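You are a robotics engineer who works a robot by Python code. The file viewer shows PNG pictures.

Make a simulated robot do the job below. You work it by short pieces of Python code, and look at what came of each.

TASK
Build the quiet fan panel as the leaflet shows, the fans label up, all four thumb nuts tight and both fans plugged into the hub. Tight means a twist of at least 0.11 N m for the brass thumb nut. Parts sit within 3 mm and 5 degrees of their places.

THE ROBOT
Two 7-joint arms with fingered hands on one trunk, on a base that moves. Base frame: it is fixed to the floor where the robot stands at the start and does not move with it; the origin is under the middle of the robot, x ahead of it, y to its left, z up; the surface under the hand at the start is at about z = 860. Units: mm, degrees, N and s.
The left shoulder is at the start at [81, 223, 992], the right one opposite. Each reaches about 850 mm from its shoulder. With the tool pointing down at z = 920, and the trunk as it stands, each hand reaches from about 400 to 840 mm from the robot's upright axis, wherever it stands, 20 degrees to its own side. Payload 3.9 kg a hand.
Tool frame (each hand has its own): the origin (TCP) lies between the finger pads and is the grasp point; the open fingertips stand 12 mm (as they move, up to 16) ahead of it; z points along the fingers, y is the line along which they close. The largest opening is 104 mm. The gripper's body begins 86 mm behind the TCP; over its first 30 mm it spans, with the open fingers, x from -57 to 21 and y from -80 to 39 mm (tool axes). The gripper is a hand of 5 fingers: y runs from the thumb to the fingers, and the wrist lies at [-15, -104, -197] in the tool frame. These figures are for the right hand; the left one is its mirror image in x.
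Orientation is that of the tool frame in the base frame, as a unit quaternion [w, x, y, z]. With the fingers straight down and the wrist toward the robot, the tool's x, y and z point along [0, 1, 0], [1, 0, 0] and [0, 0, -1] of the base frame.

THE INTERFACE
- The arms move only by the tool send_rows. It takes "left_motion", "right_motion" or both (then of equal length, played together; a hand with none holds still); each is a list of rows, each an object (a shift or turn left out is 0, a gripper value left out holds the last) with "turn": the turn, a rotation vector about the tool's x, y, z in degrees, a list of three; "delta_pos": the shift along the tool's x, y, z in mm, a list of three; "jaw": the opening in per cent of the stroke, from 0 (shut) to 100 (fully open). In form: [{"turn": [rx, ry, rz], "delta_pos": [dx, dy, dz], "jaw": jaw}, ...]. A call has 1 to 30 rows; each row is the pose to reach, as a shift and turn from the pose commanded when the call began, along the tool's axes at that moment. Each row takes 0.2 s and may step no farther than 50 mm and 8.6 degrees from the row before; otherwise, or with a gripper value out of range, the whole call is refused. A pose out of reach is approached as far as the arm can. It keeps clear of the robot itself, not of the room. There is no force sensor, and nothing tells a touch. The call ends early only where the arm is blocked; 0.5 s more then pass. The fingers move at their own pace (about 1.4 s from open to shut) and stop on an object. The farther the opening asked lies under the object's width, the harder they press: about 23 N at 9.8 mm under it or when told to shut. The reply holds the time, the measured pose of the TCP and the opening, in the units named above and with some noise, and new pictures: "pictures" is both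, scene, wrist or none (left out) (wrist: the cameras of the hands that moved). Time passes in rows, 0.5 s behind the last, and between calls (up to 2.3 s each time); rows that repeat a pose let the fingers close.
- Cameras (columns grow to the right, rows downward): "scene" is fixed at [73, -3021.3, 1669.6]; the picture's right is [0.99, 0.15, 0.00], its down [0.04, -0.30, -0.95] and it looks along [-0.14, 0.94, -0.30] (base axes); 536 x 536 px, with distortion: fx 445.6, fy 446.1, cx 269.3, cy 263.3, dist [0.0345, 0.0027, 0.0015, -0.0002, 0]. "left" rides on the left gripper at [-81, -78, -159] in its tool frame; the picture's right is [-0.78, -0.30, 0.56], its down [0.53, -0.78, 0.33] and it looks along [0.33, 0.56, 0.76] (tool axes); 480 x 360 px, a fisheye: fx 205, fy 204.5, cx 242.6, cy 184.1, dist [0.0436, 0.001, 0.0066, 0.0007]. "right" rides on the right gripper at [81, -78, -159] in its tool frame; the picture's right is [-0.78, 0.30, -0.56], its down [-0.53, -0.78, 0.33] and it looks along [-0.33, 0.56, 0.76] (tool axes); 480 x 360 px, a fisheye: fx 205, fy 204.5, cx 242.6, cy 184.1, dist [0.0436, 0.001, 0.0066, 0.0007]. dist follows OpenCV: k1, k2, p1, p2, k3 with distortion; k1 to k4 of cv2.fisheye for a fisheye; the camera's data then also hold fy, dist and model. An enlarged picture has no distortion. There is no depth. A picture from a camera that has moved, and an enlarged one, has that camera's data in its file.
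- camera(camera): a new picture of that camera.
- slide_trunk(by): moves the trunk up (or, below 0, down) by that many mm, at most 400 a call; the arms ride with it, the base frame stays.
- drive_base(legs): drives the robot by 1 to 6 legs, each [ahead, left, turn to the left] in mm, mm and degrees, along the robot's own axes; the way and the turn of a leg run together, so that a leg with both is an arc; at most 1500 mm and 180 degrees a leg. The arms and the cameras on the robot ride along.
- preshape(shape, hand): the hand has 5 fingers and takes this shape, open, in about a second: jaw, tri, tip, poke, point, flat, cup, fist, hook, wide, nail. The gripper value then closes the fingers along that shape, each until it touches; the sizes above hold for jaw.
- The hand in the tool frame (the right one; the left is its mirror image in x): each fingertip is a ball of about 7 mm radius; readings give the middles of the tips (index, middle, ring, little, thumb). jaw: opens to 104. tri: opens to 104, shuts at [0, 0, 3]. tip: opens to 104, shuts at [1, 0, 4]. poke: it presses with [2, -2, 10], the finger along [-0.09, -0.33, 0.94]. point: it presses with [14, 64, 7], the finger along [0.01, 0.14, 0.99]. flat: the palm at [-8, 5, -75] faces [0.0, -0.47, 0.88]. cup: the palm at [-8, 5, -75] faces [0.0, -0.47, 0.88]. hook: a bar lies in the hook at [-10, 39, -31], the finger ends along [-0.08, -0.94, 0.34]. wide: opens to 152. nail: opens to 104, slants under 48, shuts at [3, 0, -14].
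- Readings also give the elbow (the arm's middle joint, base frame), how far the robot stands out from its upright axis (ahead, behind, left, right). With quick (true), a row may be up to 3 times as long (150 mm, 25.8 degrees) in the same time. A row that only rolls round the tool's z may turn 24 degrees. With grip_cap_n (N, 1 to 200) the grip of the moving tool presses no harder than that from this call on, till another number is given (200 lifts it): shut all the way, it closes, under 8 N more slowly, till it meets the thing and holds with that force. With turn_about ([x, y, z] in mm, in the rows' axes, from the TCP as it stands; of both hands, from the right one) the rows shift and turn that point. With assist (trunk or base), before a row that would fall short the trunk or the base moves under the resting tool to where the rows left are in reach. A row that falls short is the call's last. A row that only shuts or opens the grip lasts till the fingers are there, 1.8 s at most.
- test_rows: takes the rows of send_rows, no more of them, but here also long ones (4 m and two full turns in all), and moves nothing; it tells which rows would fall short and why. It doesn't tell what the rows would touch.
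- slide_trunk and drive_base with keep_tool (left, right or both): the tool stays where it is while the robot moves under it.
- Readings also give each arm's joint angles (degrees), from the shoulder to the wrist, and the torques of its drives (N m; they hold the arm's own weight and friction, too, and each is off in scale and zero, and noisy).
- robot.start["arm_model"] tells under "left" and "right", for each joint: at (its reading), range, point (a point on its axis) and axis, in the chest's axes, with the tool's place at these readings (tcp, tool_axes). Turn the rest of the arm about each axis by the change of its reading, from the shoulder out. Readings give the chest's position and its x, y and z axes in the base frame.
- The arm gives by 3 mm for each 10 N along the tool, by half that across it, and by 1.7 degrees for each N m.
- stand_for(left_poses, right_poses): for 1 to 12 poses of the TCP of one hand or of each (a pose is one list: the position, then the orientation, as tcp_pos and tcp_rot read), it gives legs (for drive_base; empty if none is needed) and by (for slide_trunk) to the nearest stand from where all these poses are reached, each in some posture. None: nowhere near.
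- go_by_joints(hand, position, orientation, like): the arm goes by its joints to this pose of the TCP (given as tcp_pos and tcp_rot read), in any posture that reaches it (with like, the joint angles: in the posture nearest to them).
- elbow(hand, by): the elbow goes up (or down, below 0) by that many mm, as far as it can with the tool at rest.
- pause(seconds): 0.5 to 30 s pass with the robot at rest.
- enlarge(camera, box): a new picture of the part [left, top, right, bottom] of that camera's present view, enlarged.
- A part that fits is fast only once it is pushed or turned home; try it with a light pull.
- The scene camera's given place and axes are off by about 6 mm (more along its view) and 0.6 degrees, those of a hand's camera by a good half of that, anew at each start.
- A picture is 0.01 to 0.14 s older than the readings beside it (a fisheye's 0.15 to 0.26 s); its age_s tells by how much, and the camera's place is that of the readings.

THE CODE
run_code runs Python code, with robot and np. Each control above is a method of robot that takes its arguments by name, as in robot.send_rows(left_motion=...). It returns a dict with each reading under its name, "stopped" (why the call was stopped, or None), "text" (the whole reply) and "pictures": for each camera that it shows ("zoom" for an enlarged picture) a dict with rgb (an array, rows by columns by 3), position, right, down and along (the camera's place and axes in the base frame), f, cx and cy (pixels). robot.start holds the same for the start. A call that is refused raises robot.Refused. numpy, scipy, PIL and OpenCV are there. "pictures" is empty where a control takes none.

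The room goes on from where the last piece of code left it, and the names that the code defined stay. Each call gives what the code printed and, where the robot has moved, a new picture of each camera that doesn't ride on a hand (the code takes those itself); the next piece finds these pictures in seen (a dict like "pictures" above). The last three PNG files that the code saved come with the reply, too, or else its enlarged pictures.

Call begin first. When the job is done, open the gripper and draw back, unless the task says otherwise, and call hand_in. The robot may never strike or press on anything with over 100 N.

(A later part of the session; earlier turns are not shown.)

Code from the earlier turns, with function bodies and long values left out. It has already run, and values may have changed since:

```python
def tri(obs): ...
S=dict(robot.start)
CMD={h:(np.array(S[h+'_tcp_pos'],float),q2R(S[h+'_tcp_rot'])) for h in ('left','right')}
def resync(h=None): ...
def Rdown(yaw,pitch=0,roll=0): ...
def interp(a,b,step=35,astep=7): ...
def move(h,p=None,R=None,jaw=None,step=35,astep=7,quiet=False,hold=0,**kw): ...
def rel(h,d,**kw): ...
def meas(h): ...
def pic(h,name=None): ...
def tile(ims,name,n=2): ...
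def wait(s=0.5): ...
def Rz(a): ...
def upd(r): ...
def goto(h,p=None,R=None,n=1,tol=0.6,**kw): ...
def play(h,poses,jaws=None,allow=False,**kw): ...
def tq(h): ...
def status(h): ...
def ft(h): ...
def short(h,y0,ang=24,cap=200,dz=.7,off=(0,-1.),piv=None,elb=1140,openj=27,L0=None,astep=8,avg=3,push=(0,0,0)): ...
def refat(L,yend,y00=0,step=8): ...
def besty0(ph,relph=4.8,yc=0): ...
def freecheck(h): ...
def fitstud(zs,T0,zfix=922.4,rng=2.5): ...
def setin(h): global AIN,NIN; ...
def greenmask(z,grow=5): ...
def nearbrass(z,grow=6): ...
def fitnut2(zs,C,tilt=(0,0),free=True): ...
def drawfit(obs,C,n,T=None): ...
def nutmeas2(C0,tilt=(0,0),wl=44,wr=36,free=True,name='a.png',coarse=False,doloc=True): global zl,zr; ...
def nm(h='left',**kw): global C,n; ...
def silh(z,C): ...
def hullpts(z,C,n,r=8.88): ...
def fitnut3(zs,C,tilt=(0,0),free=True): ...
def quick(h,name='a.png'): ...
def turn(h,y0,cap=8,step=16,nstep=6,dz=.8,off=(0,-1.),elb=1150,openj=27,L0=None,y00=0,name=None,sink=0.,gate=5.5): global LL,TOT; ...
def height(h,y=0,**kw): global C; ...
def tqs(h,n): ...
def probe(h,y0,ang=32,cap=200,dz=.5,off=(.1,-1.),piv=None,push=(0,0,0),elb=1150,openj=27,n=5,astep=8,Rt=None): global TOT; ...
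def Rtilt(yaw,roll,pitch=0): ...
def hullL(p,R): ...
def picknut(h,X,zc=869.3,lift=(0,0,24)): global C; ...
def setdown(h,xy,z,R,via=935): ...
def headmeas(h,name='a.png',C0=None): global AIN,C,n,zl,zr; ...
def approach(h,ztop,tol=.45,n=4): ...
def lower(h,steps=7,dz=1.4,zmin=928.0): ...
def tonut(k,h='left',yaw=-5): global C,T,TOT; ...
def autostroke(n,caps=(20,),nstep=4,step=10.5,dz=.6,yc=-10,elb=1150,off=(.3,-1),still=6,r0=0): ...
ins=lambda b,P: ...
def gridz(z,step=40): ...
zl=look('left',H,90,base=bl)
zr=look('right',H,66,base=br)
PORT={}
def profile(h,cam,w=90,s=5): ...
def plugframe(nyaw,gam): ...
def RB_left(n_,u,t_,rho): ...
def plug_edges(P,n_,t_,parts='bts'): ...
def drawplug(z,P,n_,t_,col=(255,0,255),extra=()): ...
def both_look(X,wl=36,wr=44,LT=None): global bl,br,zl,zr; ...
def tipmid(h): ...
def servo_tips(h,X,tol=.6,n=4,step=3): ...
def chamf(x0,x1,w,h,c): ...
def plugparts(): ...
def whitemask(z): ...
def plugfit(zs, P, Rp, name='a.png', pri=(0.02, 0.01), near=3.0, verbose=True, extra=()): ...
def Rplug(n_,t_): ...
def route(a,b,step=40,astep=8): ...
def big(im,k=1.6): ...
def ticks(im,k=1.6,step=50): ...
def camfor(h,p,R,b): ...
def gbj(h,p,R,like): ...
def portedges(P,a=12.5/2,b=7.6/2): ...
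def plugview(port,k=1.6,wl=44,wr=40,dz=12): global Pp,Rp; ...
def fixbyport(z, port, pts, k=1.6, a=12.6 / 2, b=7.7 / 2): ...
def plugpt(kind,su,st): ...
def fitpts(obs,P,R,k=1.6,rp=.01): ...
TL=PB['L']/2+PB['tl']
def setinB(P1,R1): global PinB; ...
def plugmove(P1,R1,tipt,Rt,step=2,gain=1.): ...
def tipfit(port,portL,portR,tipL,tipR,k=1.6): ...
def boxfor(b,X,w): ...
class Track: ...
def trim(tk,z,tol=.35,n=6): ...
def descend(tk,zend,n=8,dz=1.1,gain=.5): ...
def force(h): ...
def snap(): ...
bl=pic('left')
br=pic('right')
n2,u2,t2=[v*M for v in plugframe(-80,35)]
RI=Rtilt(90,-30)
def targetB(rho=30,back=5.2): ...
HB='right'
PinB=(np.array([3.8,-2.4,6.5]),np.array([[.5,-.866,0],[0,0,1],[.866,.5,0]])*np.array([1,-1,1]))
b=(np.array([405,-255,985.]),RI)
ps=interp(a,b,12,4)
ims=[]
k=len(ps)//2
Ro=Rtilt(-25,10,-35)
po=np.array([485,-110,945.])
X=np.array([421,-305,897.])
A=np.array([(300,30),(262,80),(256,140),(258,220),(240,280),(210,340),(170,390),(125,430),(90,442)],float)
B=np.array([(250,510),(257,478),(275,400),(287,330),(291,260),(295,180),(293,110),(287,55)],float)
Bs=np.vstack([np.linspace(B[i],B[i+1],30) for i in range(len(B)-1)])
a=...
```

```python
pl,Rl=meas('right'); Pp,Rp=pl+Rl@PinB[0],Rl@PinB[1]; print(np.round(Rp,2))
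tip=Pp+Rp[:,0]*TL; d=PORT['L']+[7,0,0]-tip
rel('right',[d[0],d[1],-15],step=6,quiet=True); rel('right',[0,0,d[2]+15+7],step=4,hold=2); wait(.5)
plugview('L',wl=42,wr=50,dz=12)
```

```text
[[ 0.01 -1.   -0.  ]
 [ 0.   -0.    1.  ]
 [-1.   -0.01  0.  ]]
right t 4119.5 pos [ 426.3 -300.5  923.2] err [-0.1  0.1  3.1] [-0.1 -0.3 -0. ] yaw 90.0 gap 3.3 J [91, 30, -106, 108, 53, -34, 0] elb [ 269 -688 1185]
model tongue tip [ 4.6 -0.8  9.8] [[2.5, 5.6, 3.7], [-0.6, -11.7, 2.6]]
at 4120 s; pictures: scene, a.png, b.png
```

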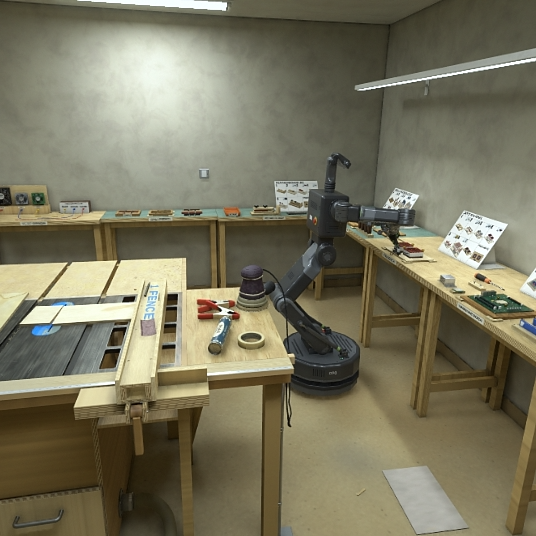

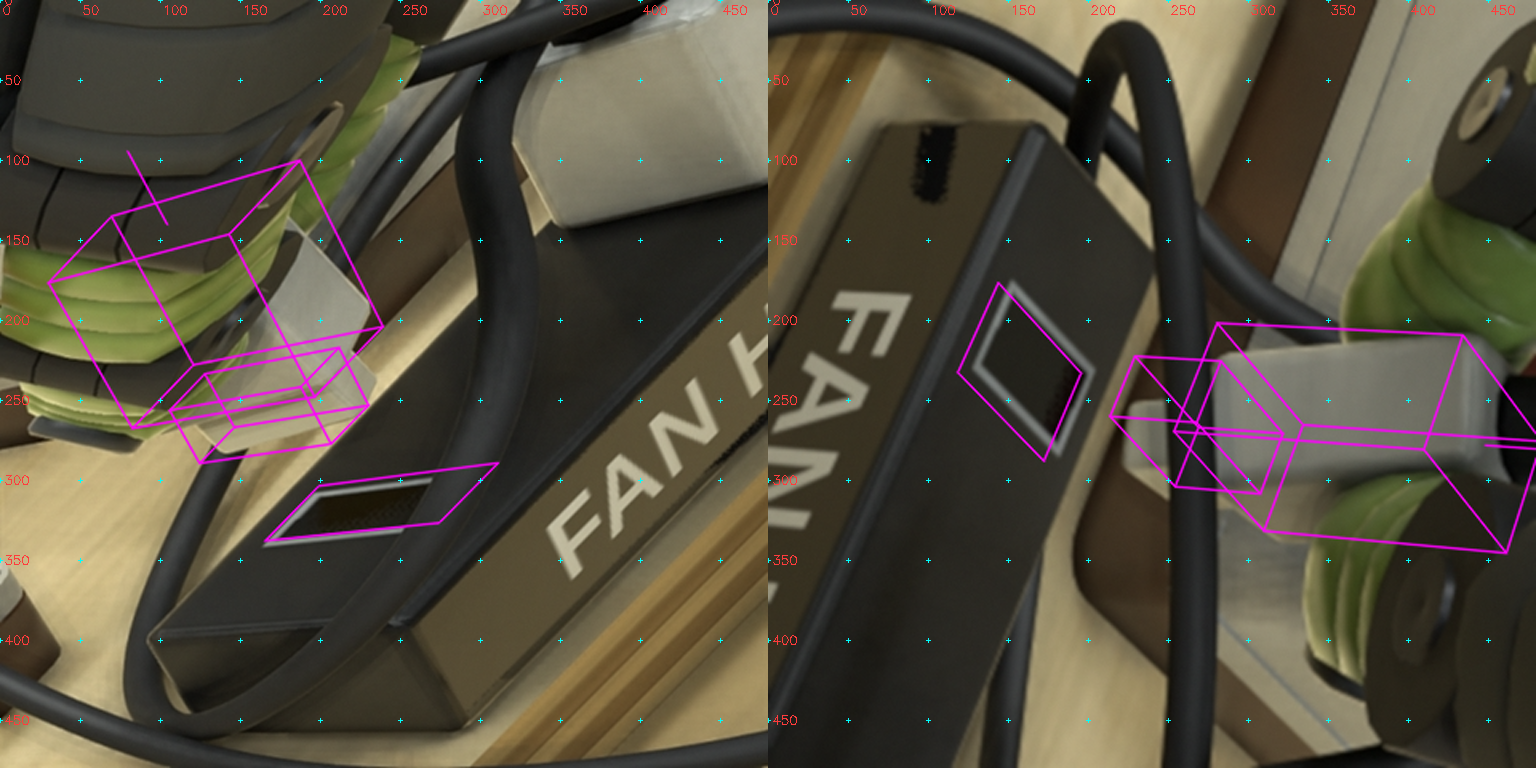

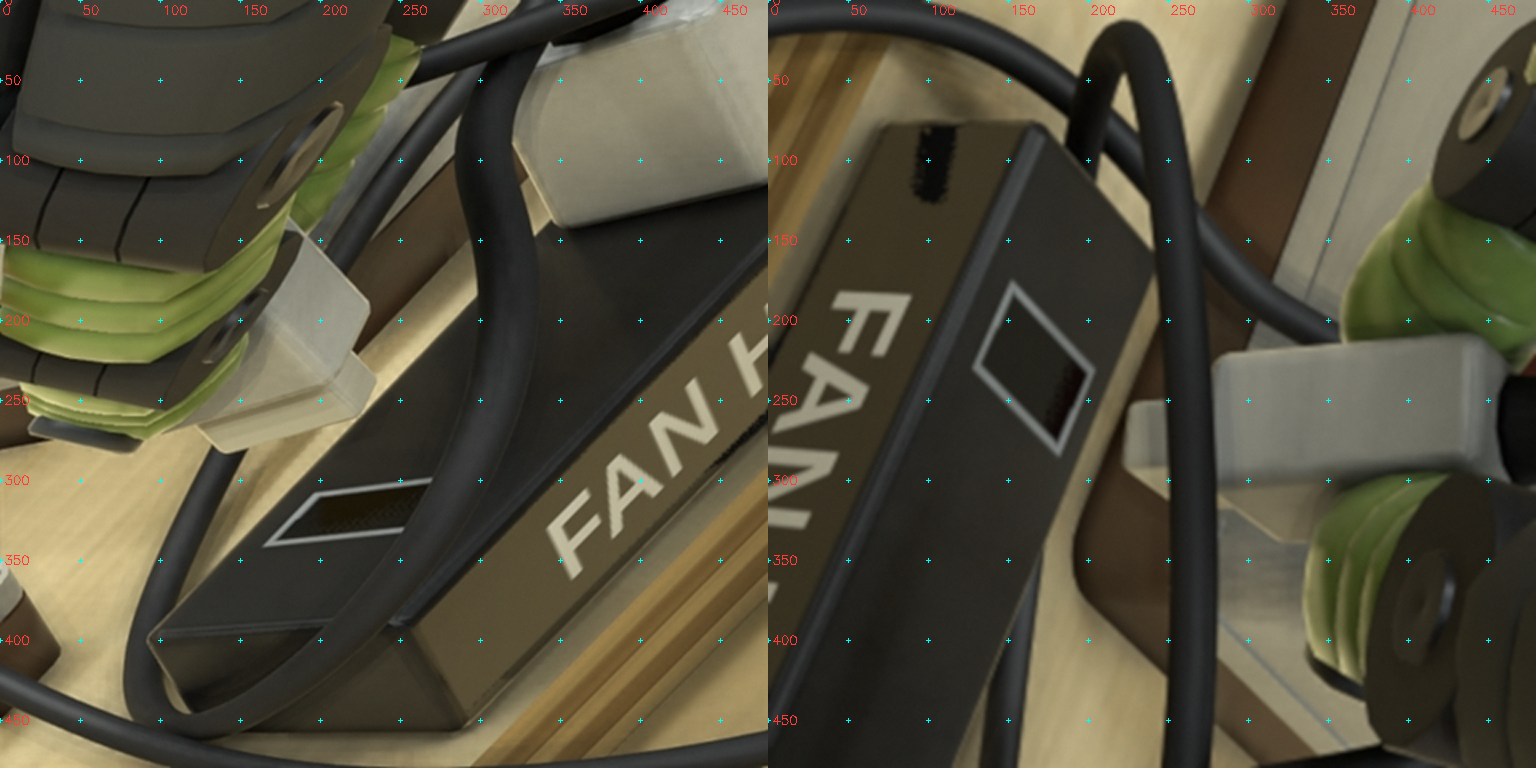

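```python
fixbyport(zl,'L',{(1,1):(262,546),(1,-1):(316,491)})
fixbyport(zr,'L',{(-1,1):(243,280),(-1,-1):(204,368),(1,-1):(291,458),(1,1):(328,371)})
obs=[(zl,plugpt('tip',-1,1),(220,452),1),(zl,plugpt('tip',1,1),(346,423),1),(zl,plugpt('tip',1,-1),(377,381),1),(zl,plugpt('front',1,-1),(370,312),.7),
(zr,plugpt('tip',1,1),(361,403),1),(zr,plugpt('tip',1,-1),(356,468),1),(zr,plugpt('front',1,1),(449,356),.7),(zr,plugpt('rear',1,1),(712,336),.6),(zr,plugpt('rear',1,-1),(692,466),.5),(zr,plugpt('front',-1,-1),(513,540),.7)]
P1,R1=fitpts(obs,Pp,Rp); tip=P1+R1[:,0]*TL; print('tip-port',np.round(tip-PORT['L'],2),'n',np.round(np.degrees(R1[:2,0]),1),'yaw',np.degrees(np.arctan2(-R1[1,1],-R1[0,1])))
tile([big(drawplug(z,P1,R1[:,0],R1[:,2],extra=portedges(PORT['L'])),1.3) for z in (zl,zr)],'a.png')
```

```text
port res px [[-0.0, 0.1], [0.0, -0.1]]
port res px [[1.0, -0.8], [-0.1, 0.9], [-0.6, 0.6], [-0.3, -0.7]]
res mm [0.25 0.46 0.05 0.24 0.22 0.39 0.45 0.41 0.52 0.32] w [ 1.3 -0.4 -0.4 -9.3  2.7  5. ]
tip-port [ 5.2  -4.06  9.63] n [-2.1 -9.3] yaw 4.771949324221655
at 4120 s; pictures: a.png
```

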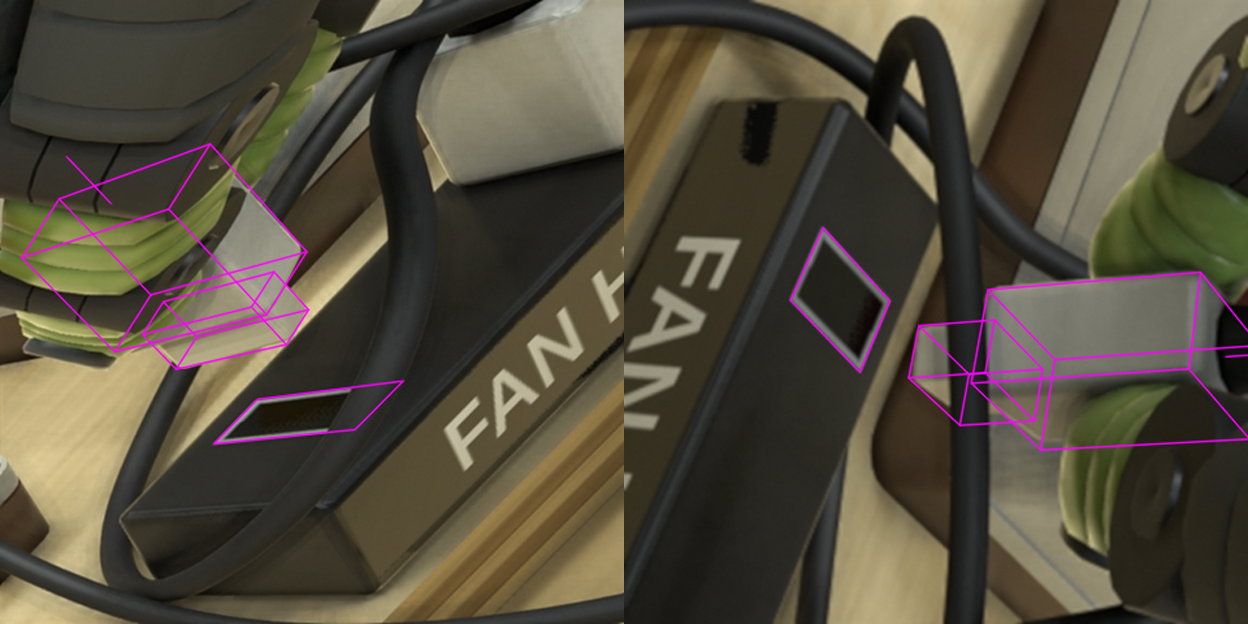

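```python
setinB(P1,R1); RPT=Rz(.4)@np.array([[0,-1,0],[0,0,1],[-1,0,0.]])
plugmove(P1,R1,PORT['L']+[5,0,5],RPT); 
pl,Rl=meas(HB); P1,R1=pl+Rl@PinB[0],Rl@PinB[1]; plugmove(P1,R1,PORT['L']+[0,0,4],RPT,step=1.5); wait(.5)
plugview('L',wl=32,wr=36,dz=7)
```

```text
right t 4122.3 pos [ 426.1 -301.   918.7] err [ 0.7 -0.4  2.7] [-0.3  0.  -0.2] yaw 85.4 gap 3.3 J [80, 35, -99, 111, 36, -33, 10] elb [ 252 -713 1137]
right t 4123.8 pos [ 420.4 -301.2  917.2] err [ 0.8 -1.1  1.6] [0.  0.3 0.3] yaw 86.0 gap 3.3 J [80, 36, -98, 112, 35, -33, 10] elb [ 250 -718 1132]
model tongue tip [ 0.2 -0.5  3.1] [[2.5, 5.6, 3.7], [-0.6, -11.7, 2.6]]
at 4124 s; pictures: scene, a.png, b.png
```

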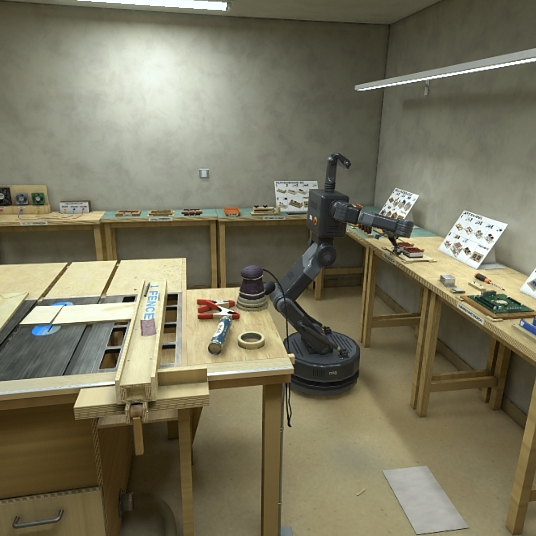

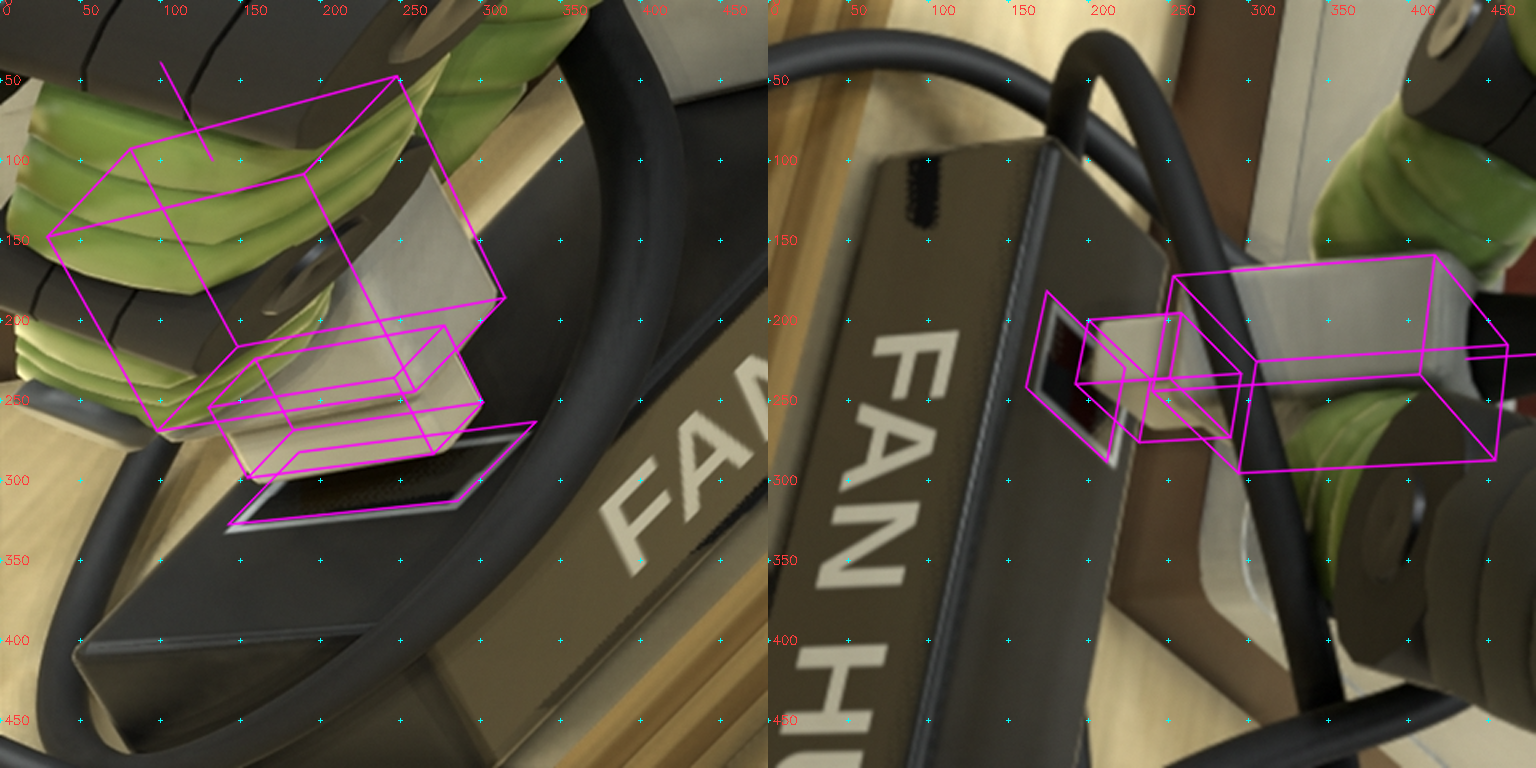

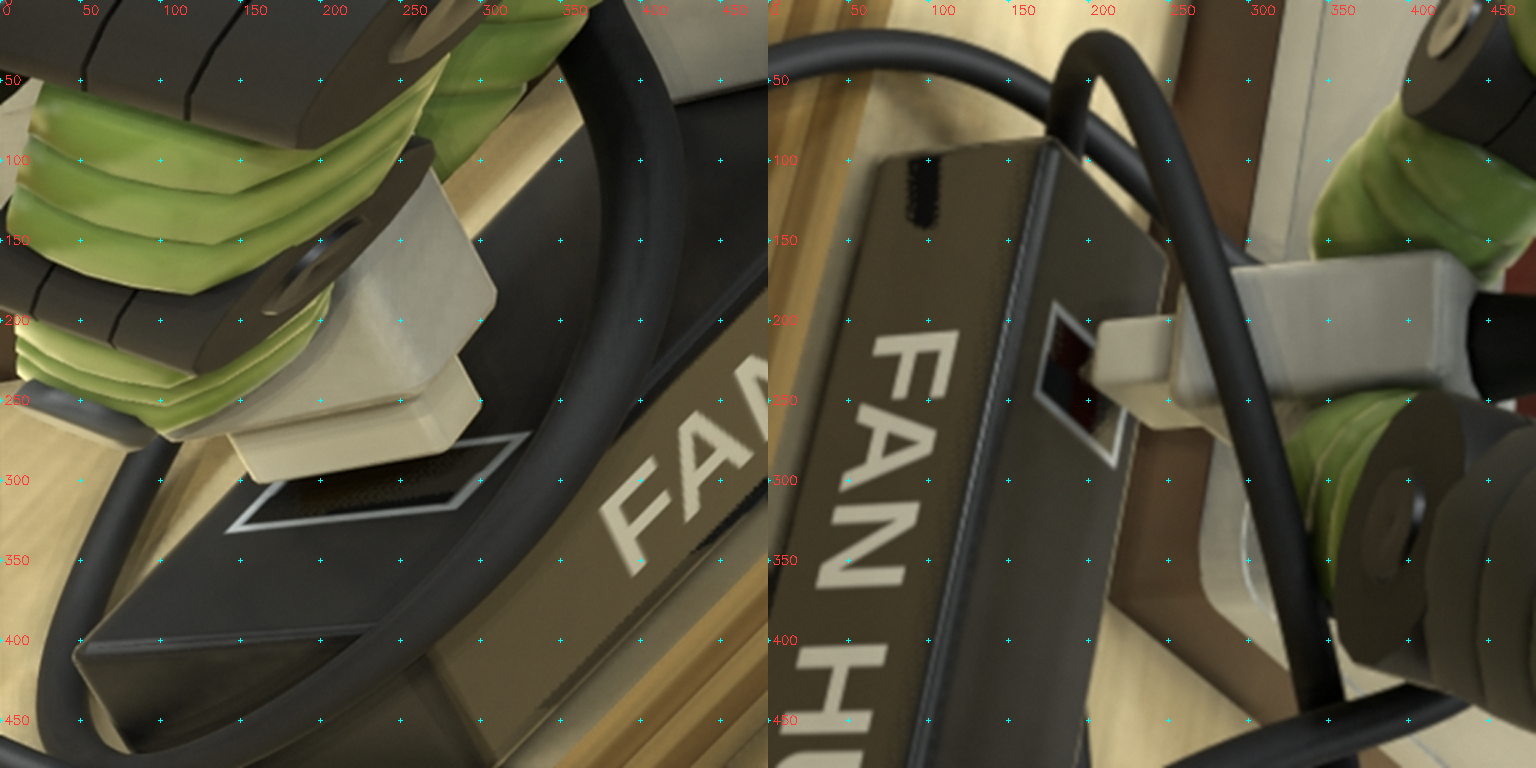

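```python
fixbyport(zl,'L',{(1,1):(224,534),(-1,1):(456,509),(-1,-1):(535,431)})
fixbyport(zr,'L',{(-1,1):(287,298),(-1,-1):(265,393),(1,-1):(348,470)})
obs=[(zl,plugpt('tip',-1,1),(254,483),1),(zl,plugpt('tip',1,1),(447,449),1),(zl,plugpt('tip',1,-1),(482,405),1),(zl,plugpt('front',1,-1),(499,296),.6),(zl,plugpt('front',-1,1),(170,442),.6),
(zr,plugpt('tip',1,1),(331,322),1),(zr,plugpt('tip',1,-1),(324,382),1),(zr,plugpt('tip',-1,-1),(382,428),1),(zr,plugpt('rear',1,1),(672,250),.6),(zr,plugpt('front',1,-1),(406,400),.6),(zr,plugpt('rear',1,-1),(668,385),.4)]
P1,R1=fitpts(obs,Pp,Rp); tip=P1+R1[:,0]*TL; e=tip-PORT['L']; print('tip-port',np.round(e,2),'n',np.round(np.degrees(R1[:2,0]),1),'yaw',np.degrees(np.arctan2(-R1[1,1],-R1[0,1])))
tile([big(drawplug(z,P1,R1[:,0],R1[:,2],extra=portedges(PORT['L'])),1.2) for z in (zl,zr)],'b.png')
tk=Track('L',e,wl=32,wr=36); tk.add('left','plug',(420,345),42); tk.add('left','hub',(660,510),42); tk.add('right','plug',(620,320),50); tk.add('right','hub',(135,460),50)
tk.get();
```

```text
port res px [[0.4, -0.4], [-0.2, 0.8], [-0.2, -0.5]]
port res px [[-0.1, -0.8], [0.7, 1.1], [-0.6, -0.3]]
res mm [0.25 0.25 0.23 0.29 0.33 0.08 0.27 0.35 0.4  0.32 0.34] w [-0.9  0.7  0.7 -0.6 -0.1  6.4]
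tip-port [-0.72  0.07  3.73] n [-0.  -0.4] yaw 7.242518458717097
tip-port [-0.72  0.07  3.73] q [1.0, 1.0, 1.0, 1.0] res 0.0 err [ 0.9 -1.   1.7] [[2.5, 5.6, 3.7], [-0.6, -11.7, 2.6]]
at 4124 s; pictures: b.png, a.png
```

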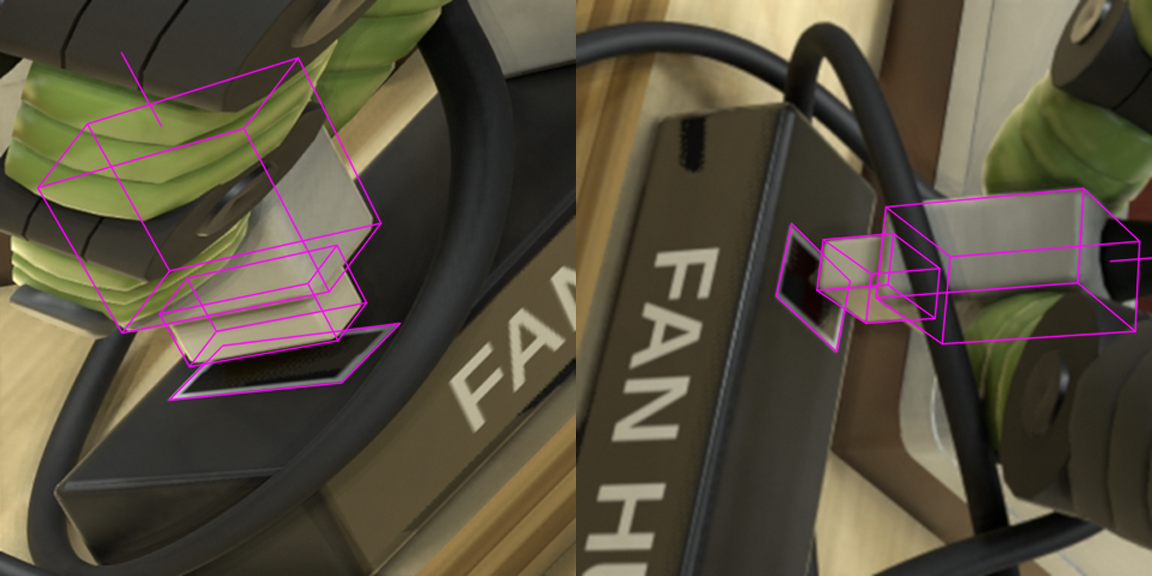

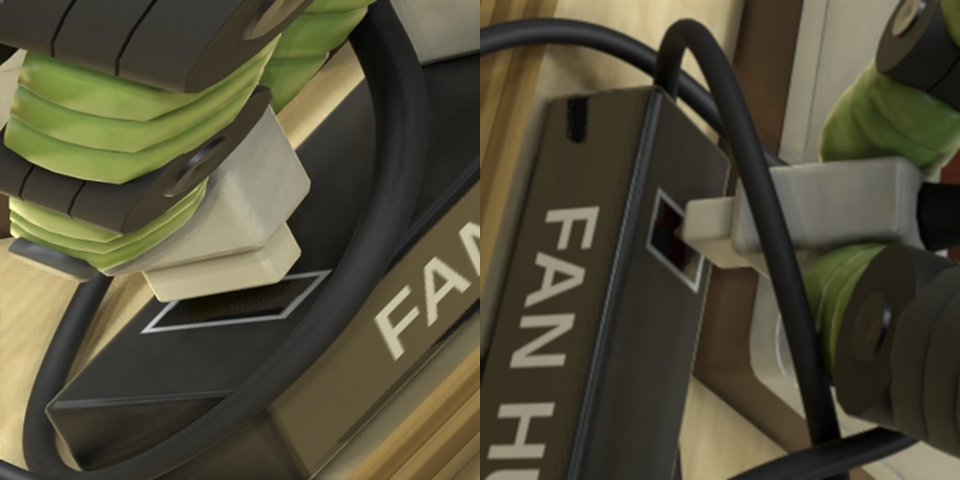

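```python
setinB(P1,R1); plugmove(P1,R1,PORT['L']+[0,0,3],RPT,step=1.5); wait(.5)
plugview('L',wl=32,wr=36,dz=7); tile([ticks(z['rgb'].astype(np.uint8)) for z in (zl,zr)],'a.png'); import os; os.remove('b.png')
```

```text
right t 4126.0 pos [ 422.7 -299.5  916.9] err [2.3 0.8 2.1] [0.2 0.2 0.2] yaw 79.1 gap 3.3 J [75, 34, -94, 114, 27, -42, 17] elb [ 247 -712 1113]
model tongue tip [1.3 1.8 3.2] [[2.5, 5.6, 3.7], [-0.6, -11.7, 2.6]]
at 4127 s; pictures: scene, a.png
```

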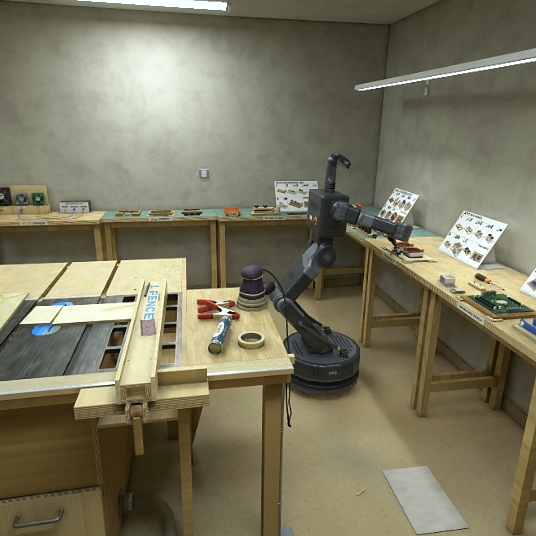

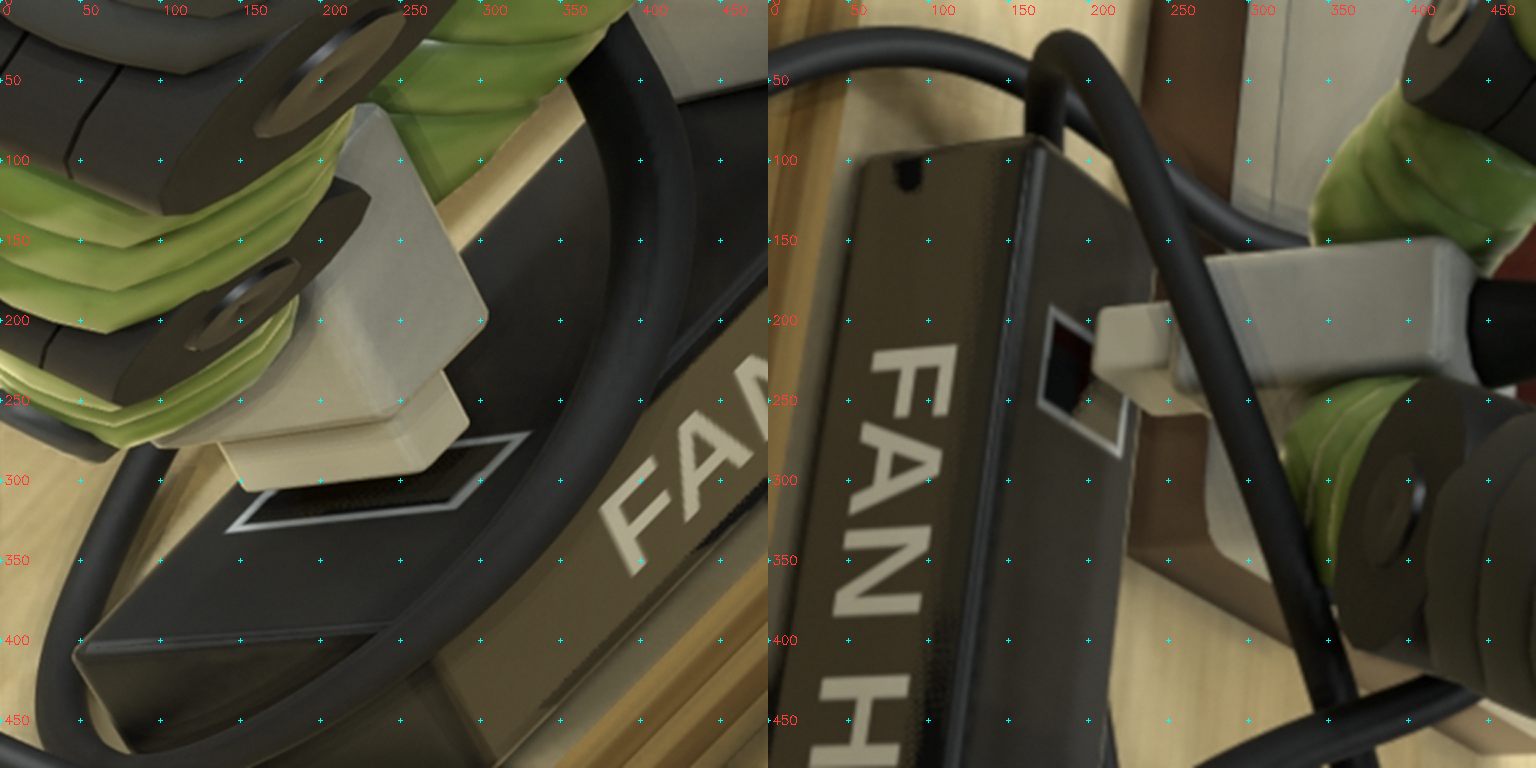

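```python
import inspect
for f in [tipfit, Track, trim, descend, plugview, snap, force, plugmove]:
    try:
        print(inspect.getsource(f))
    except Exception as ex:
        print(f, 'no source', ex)
portL={(1,1):(224,534),(-1,1):(456,509),(-1,-1):(535,431)}
tipL={(-1,1):(245,491),(1,1):(423,471),(1,-1):(470,423)}
portR={(-1,1):(283,305),(-1,-1):(268,404),(1,-1):(353,460)}
tipR={(1,1):(331,309),(1,-1):(324,371),(-1,-1):(386,415)}
e=tipfit('L',portL,portR,tipL,tipR)
print(e)
```

```text
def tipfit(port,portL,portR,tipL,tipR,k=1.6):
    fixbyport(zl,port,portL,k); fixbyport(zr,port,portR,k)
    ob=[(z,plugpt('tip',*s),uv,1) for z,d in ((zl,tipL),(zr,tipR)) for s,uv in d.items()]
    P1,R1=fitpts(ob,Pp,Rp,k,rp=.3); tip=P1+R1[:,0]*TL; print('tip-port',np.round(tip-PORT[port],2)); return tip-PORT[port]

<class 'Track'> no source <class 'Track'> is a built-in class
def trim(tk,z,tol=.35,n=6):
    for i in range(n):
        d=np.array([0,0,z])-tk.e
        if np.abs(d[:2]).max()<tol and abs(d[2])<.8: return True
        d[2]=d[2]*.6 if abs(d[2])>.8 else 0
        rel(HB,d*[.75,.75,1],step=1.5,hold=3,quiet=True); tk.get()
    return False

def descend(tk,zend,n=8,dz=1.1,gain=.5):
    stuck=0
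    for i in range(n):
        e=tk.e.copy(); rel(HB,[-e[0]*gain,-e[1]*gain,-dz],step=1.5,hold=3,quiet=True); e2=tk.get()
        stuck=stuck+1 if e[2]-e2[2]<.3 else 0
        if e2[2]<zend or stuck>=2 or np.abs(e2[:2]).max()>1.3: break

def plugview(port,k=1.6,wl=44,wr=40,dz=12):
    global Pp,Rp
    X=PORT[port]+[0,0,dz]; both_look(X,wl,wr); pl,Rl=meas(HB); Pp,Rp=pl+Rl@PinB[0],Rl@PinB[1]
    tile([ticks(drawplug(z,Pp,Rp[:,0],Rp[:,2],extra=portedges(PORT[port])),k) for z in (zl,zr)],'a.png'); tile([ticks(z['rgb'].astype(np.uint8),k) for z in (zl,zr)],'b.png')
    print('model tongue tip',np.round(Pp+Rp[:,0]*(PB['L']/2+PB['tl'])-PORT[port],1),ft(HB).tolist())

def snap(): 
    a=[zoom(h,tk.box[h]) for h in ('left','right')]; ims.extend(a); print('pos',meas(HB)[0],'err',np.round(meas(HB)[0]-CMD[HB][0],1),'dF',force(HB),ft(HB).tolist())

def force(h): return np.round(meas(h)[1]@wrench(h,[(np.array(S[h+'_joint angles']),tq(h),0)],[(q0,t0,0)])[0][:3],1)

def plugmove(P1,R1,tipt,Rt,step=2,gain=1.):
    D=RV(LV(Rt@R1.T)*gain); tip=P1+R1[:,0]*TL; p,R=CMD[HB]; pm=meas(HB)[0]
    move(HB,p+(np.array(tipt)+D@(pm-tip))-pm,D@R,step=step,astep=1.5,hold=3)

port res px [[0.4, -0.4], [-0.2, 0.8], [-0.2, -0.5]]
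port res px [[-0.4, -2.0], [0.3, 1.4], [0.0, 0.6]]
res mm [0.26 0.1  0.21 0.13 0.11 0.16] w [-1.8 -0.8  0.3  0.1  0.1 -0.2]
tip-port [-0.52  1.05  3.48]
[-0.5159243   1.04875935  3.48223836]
at 4127 s; pictures: none, as the robot has not moved
```

```python
tk=Track('L',e,wl=32,wr=36)
tk.add('left','plug',(410,350),42); tk.add('left','hub',(660,510),42); tk.add('right','plug',(620,310),50); tk.add('right','hub',(135,470),50)
print(tk.get())
print(trim(tk,1.6))
ims=[]; t0=tq(HB); q0=np.array(S[HB+'_joint angles']); snap()
tile([ticks(z['rgb'].astype(np.uint8),1.6) for z in ims],'a.png')
```

```text
tip-port [-0.52  1.05  3.48] q [1.0, 1.0, 1.0, 1.0] res 0.0 err [2.3 0.8 2. ] [[2.5, 5.6, 3.7], [-0.6, -11.7, 2.6]]
[-0.5159243   1.04875935  3.48223836]
tip-port [ 0.21 -0.16  2.3 ] q [0.99, 0.73, 1.0, 1.0] res 0.5 err [0.6 0.3 1.8] [[2.5, 5.6, 3.7], [-0.6, -11.7, 2.6]]
True
pos [ 421.4 -300.8  915.5] err [0.6 0.3 1.8] dF [0. 0. 0.] [[2.5, 5.6, 3.7], [-0.6, -11.7, 2.6]]
at 4127 s; pictures: scene, a.png
```

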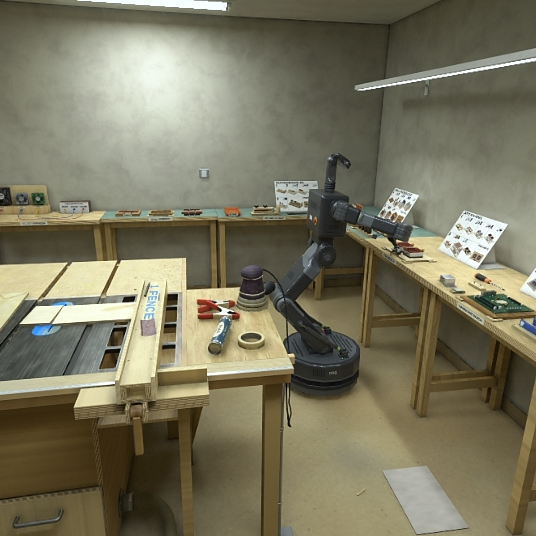

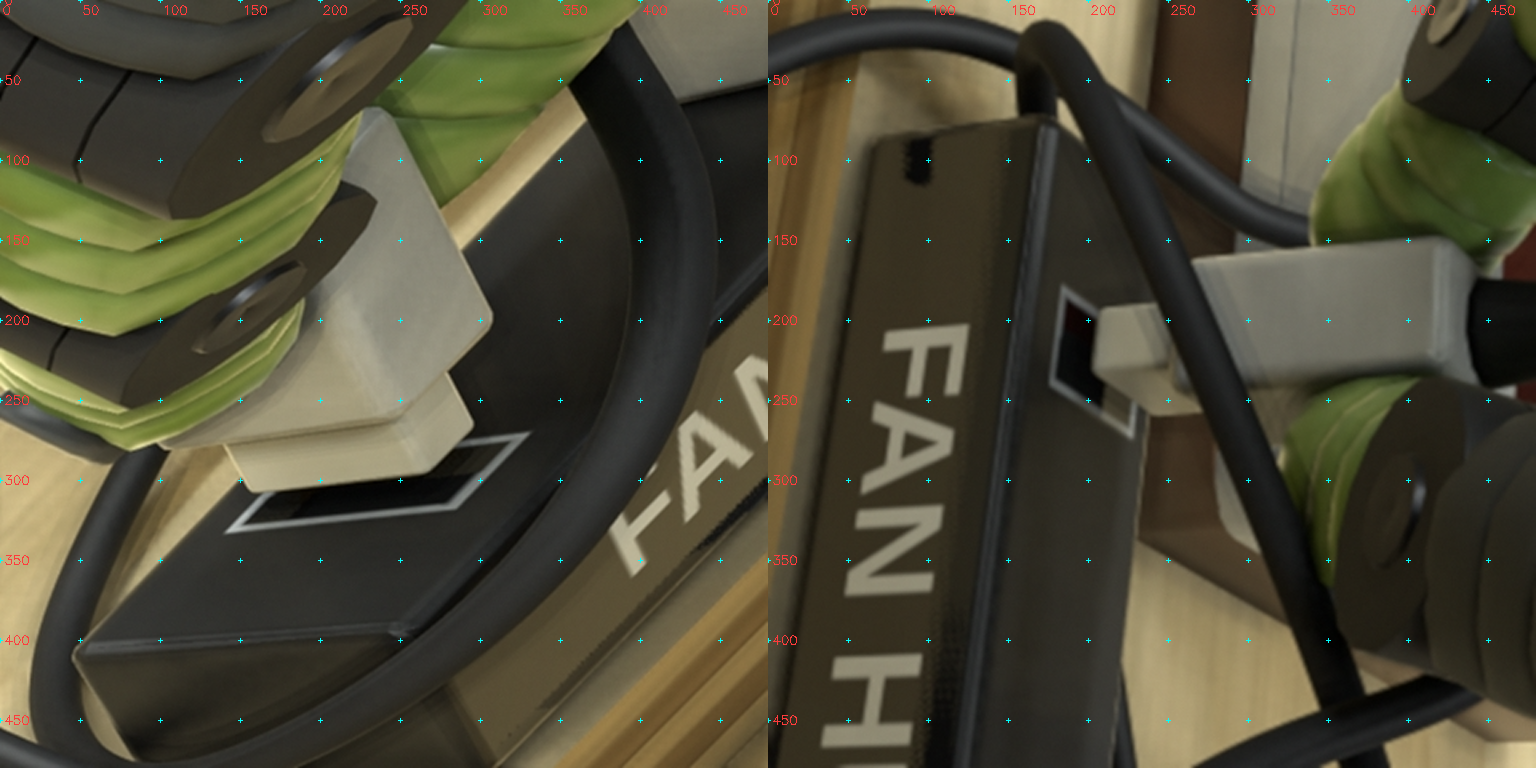

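```python
descend(tk,-2.5,n=6)
ims=[]; snap()
tile([ticks(z['rgb'].astype(np.uint8),1.6) for z in ims],'a.png')
```

```text
tip-port [-0.07 -0.19  1.11] q [0.99, 0.61, 1.0, 0.99] res 0.4 err [-0.3  0.3  3.9] [[2.5, 5.6, 3.7], [-0.6, -11.7, 2.6]]
tip-port [-0.14  0.28  0.72] q [0.97, 0.61, 0.99, 1.0] res 0.7 err [ 0.9 -0.2  2.3] [[2.5, 5.6, 3.7], [-2.6, -11.8, 3.4]]
tip-port [-0.29  0.45 -0.21] q [0.96, 0.35, 0.98, 0.99] res 0.2 err [-0.2  1.6  2.1] [[2.5, 5.6, 3.7], [-2.6, -11.8, 3.4]]
tip-port [-4.7  -1.76  1.71] q [0.96, 0.27, 0.98, 0.99] res 5.0 err [-0.1  0.1  3.1] [[2.5, 5.6, 3.7], [-2.6, -11.8, 3.4]]
pos [ 420.8 -301.1  912.4] err [-0.1  0.1  3.1] dF [-0.1 -1.  -1.3] [[2.5, 5.6, 3.7], [-2.6, -11.8, 3.4]]
at 4131 s; pictures: scene, a.png
```

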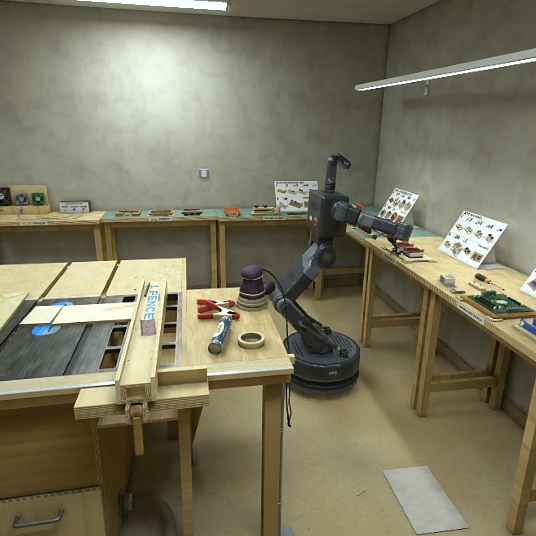

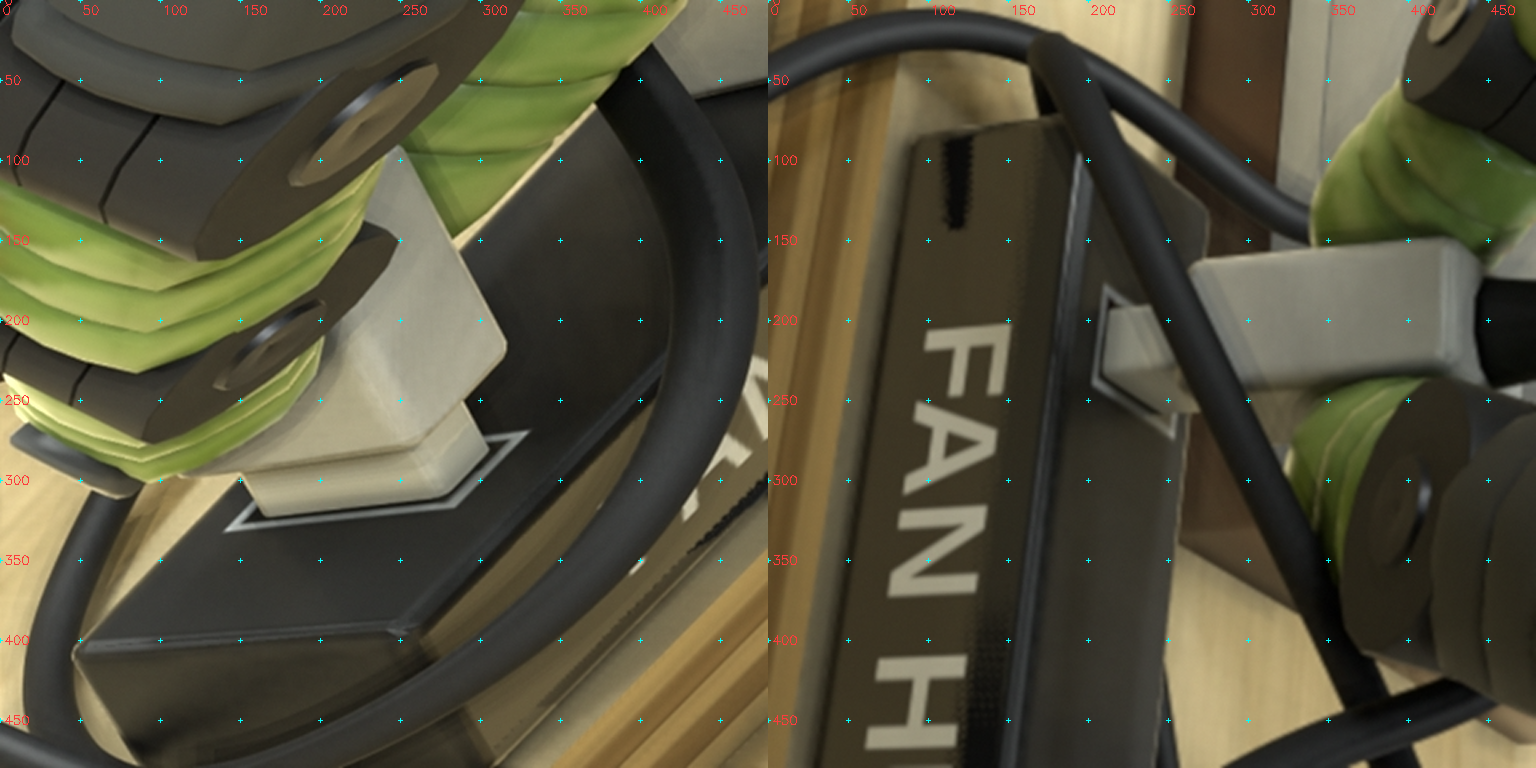

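```python
tk=Track('L',np.array([-0.2,0.2,-0.8]),wl=32,wr=36)
tk.add('left','plug',(440,370),42); tk.add('left','hub',(400,640),42); tk.add('right','plug',(620,310),50); tk.add('right','hub',(165,470),50)
tk.get()
descend(tk,-4.0,n=5,gain=.3)
ims=[]; snap()
tile([ticks(z['rgb'].astype(np.uint8),1.6) for z in ims],'a.png')
```

```text
tip-port [ 1.17 -1.65 -2.99] q [0.94, 0.61, 0.98, 0.99] res 25.8 err [-0.1  0.1  3.1] [[2.5, 5.6, 3.7], [-2.6, -11.8, 3.4]]
tip-port [ 1.08 -1.54 -3.28] q [0.9, 0.56, 0.98, 0.99] res 29.6 err [0.8 0.4 3.1] [[2.5, 5.6, 3.7], [-1.8, -10.6, 2.8]]
pos [ 421.3 -300.4  911.3] err [0.8 0.4 3.1] dF [ 0.2 -0.4 -2.9] [[2.5, 5.6, 3.7], [-1.8, -10.6, 2.8]]
at 4132 s; pictures: scene, a.png
```

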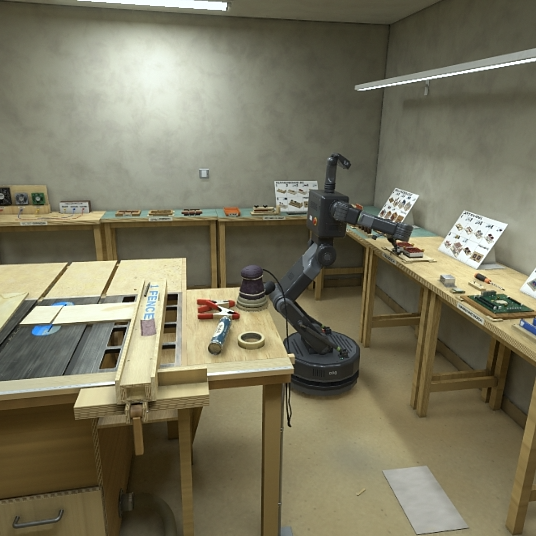

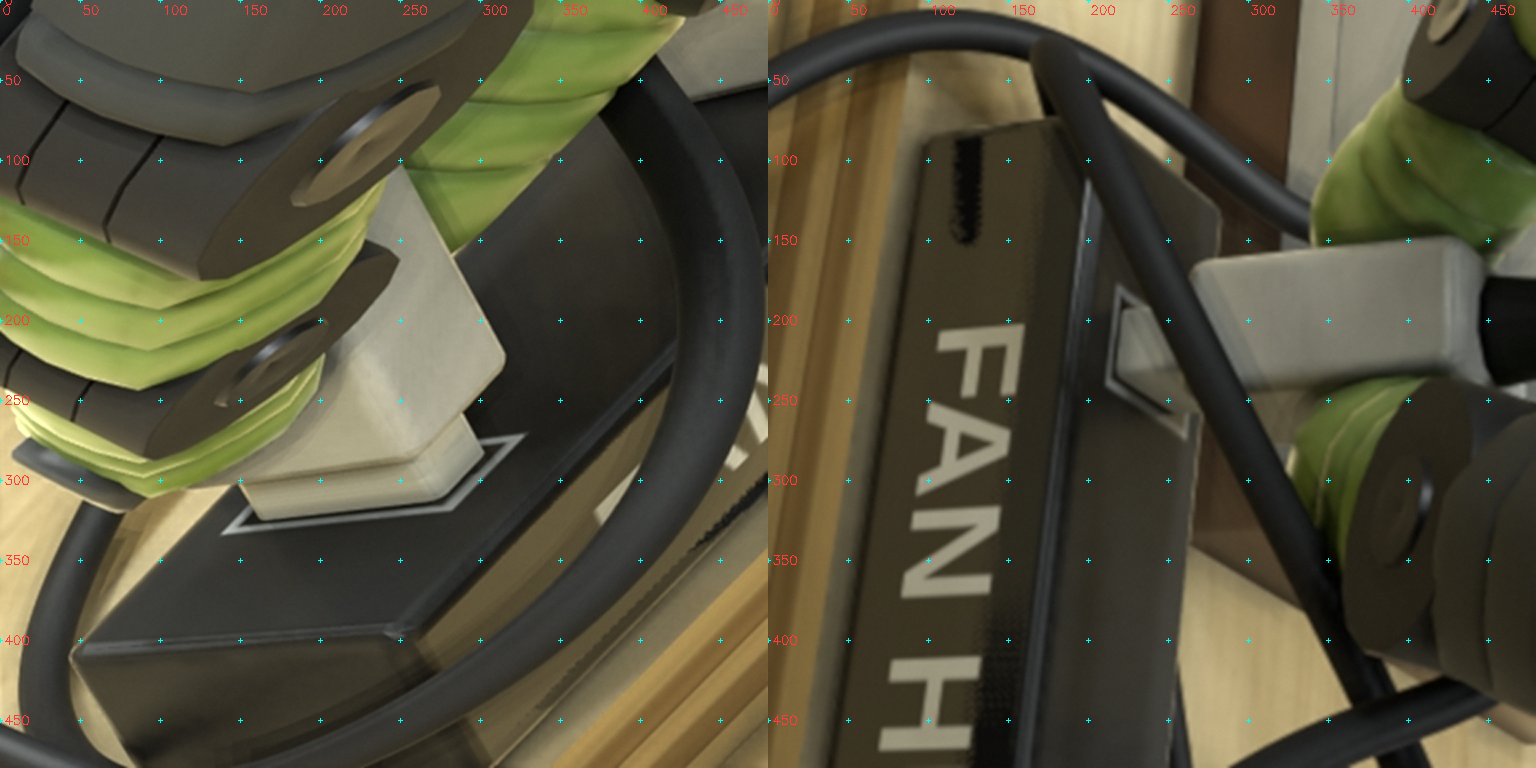

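```python
plugview('L',wl=32,wr=36,dz=7)
tk=Track('L',np.array([0.,0.,-1.7]),wl=32,wr=36)
tk.add('left','plug',(440,390),42); tk.add('left','hub',(300,600),60); tk.add('right','plug',(620,310),50); tk.add('right','hub',(175,470),50)
tk.get()
ims=[]
for i in range(3):
    rel(HB,[0,0,-1.1],step=1.5,hold=3,quiet=True); tk.get(); snap()
tile([ticks(z['rgb'].astype(np.uint8),1.6) for z in ims[-2:]],'a.png')
```

```text
model tongue tip [ 0.1  0.9 -2.3] [[2.5, 5.6, 3.7], [-1.8, -10.6, 2.8]]
tip-port [ 0.   0.  -1.7] q [1.0, 1.0, 1.0, 1.0] res 0.0 err [0.8 0.4 3.1] [[2.5, 5.6, 3.7], [-1.8, -10.6, 2.8]]
tip-port [-0.16  0.15 -1.9 ] q [0.99, 0.99, 1.0, 1.0] res 1.5 err [0.5 0.5 4. ] [[2.5, 5.6, 3.7], [-1.8, -10.6, 2.8]]
pos [ 421.  -300.3  911.1] err [0.5 0.5 4. ] dF [-0.2 -0.4 -3. ] [[2.5, 5.6, 3.7], [-1.8, -10.6, 2.8]]
tip-port [-0.15  0.38 -2.47] q [0.92, 0.96, 0.99, 1.0] res 0.4 err [-0.7  0.6  4.4] [[2.5, 5.6, 3.7], [-3.2, -10.6, 3.8]]
pos [ 419.8 -300.2  910.4] err [-0.7  0.6  4.4] dF [-0.  -0.4 -3.9] [[2.5, 5.6, 3.7], [-3.2, -10.6, 3.8]]
tip-port [-0.3   0.41 -2.43] q [0.92, 0.96, 0.99, 1.0] res 0.8 err [-0.7  0.6  5.5] [[2.5, 5.6, 3.7], [-3.2, -10.6, 3.8]]
pos [ 419.8 -300.2  910.4] err [-0.7  0.6  5.5] dF [-0.3 -0.8 -3.4] [[2.5, 5.6, 3.7], [-3.2, -10.6, 3.8]]
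at 4135 s; pictures: scene, b.png, a.png
```

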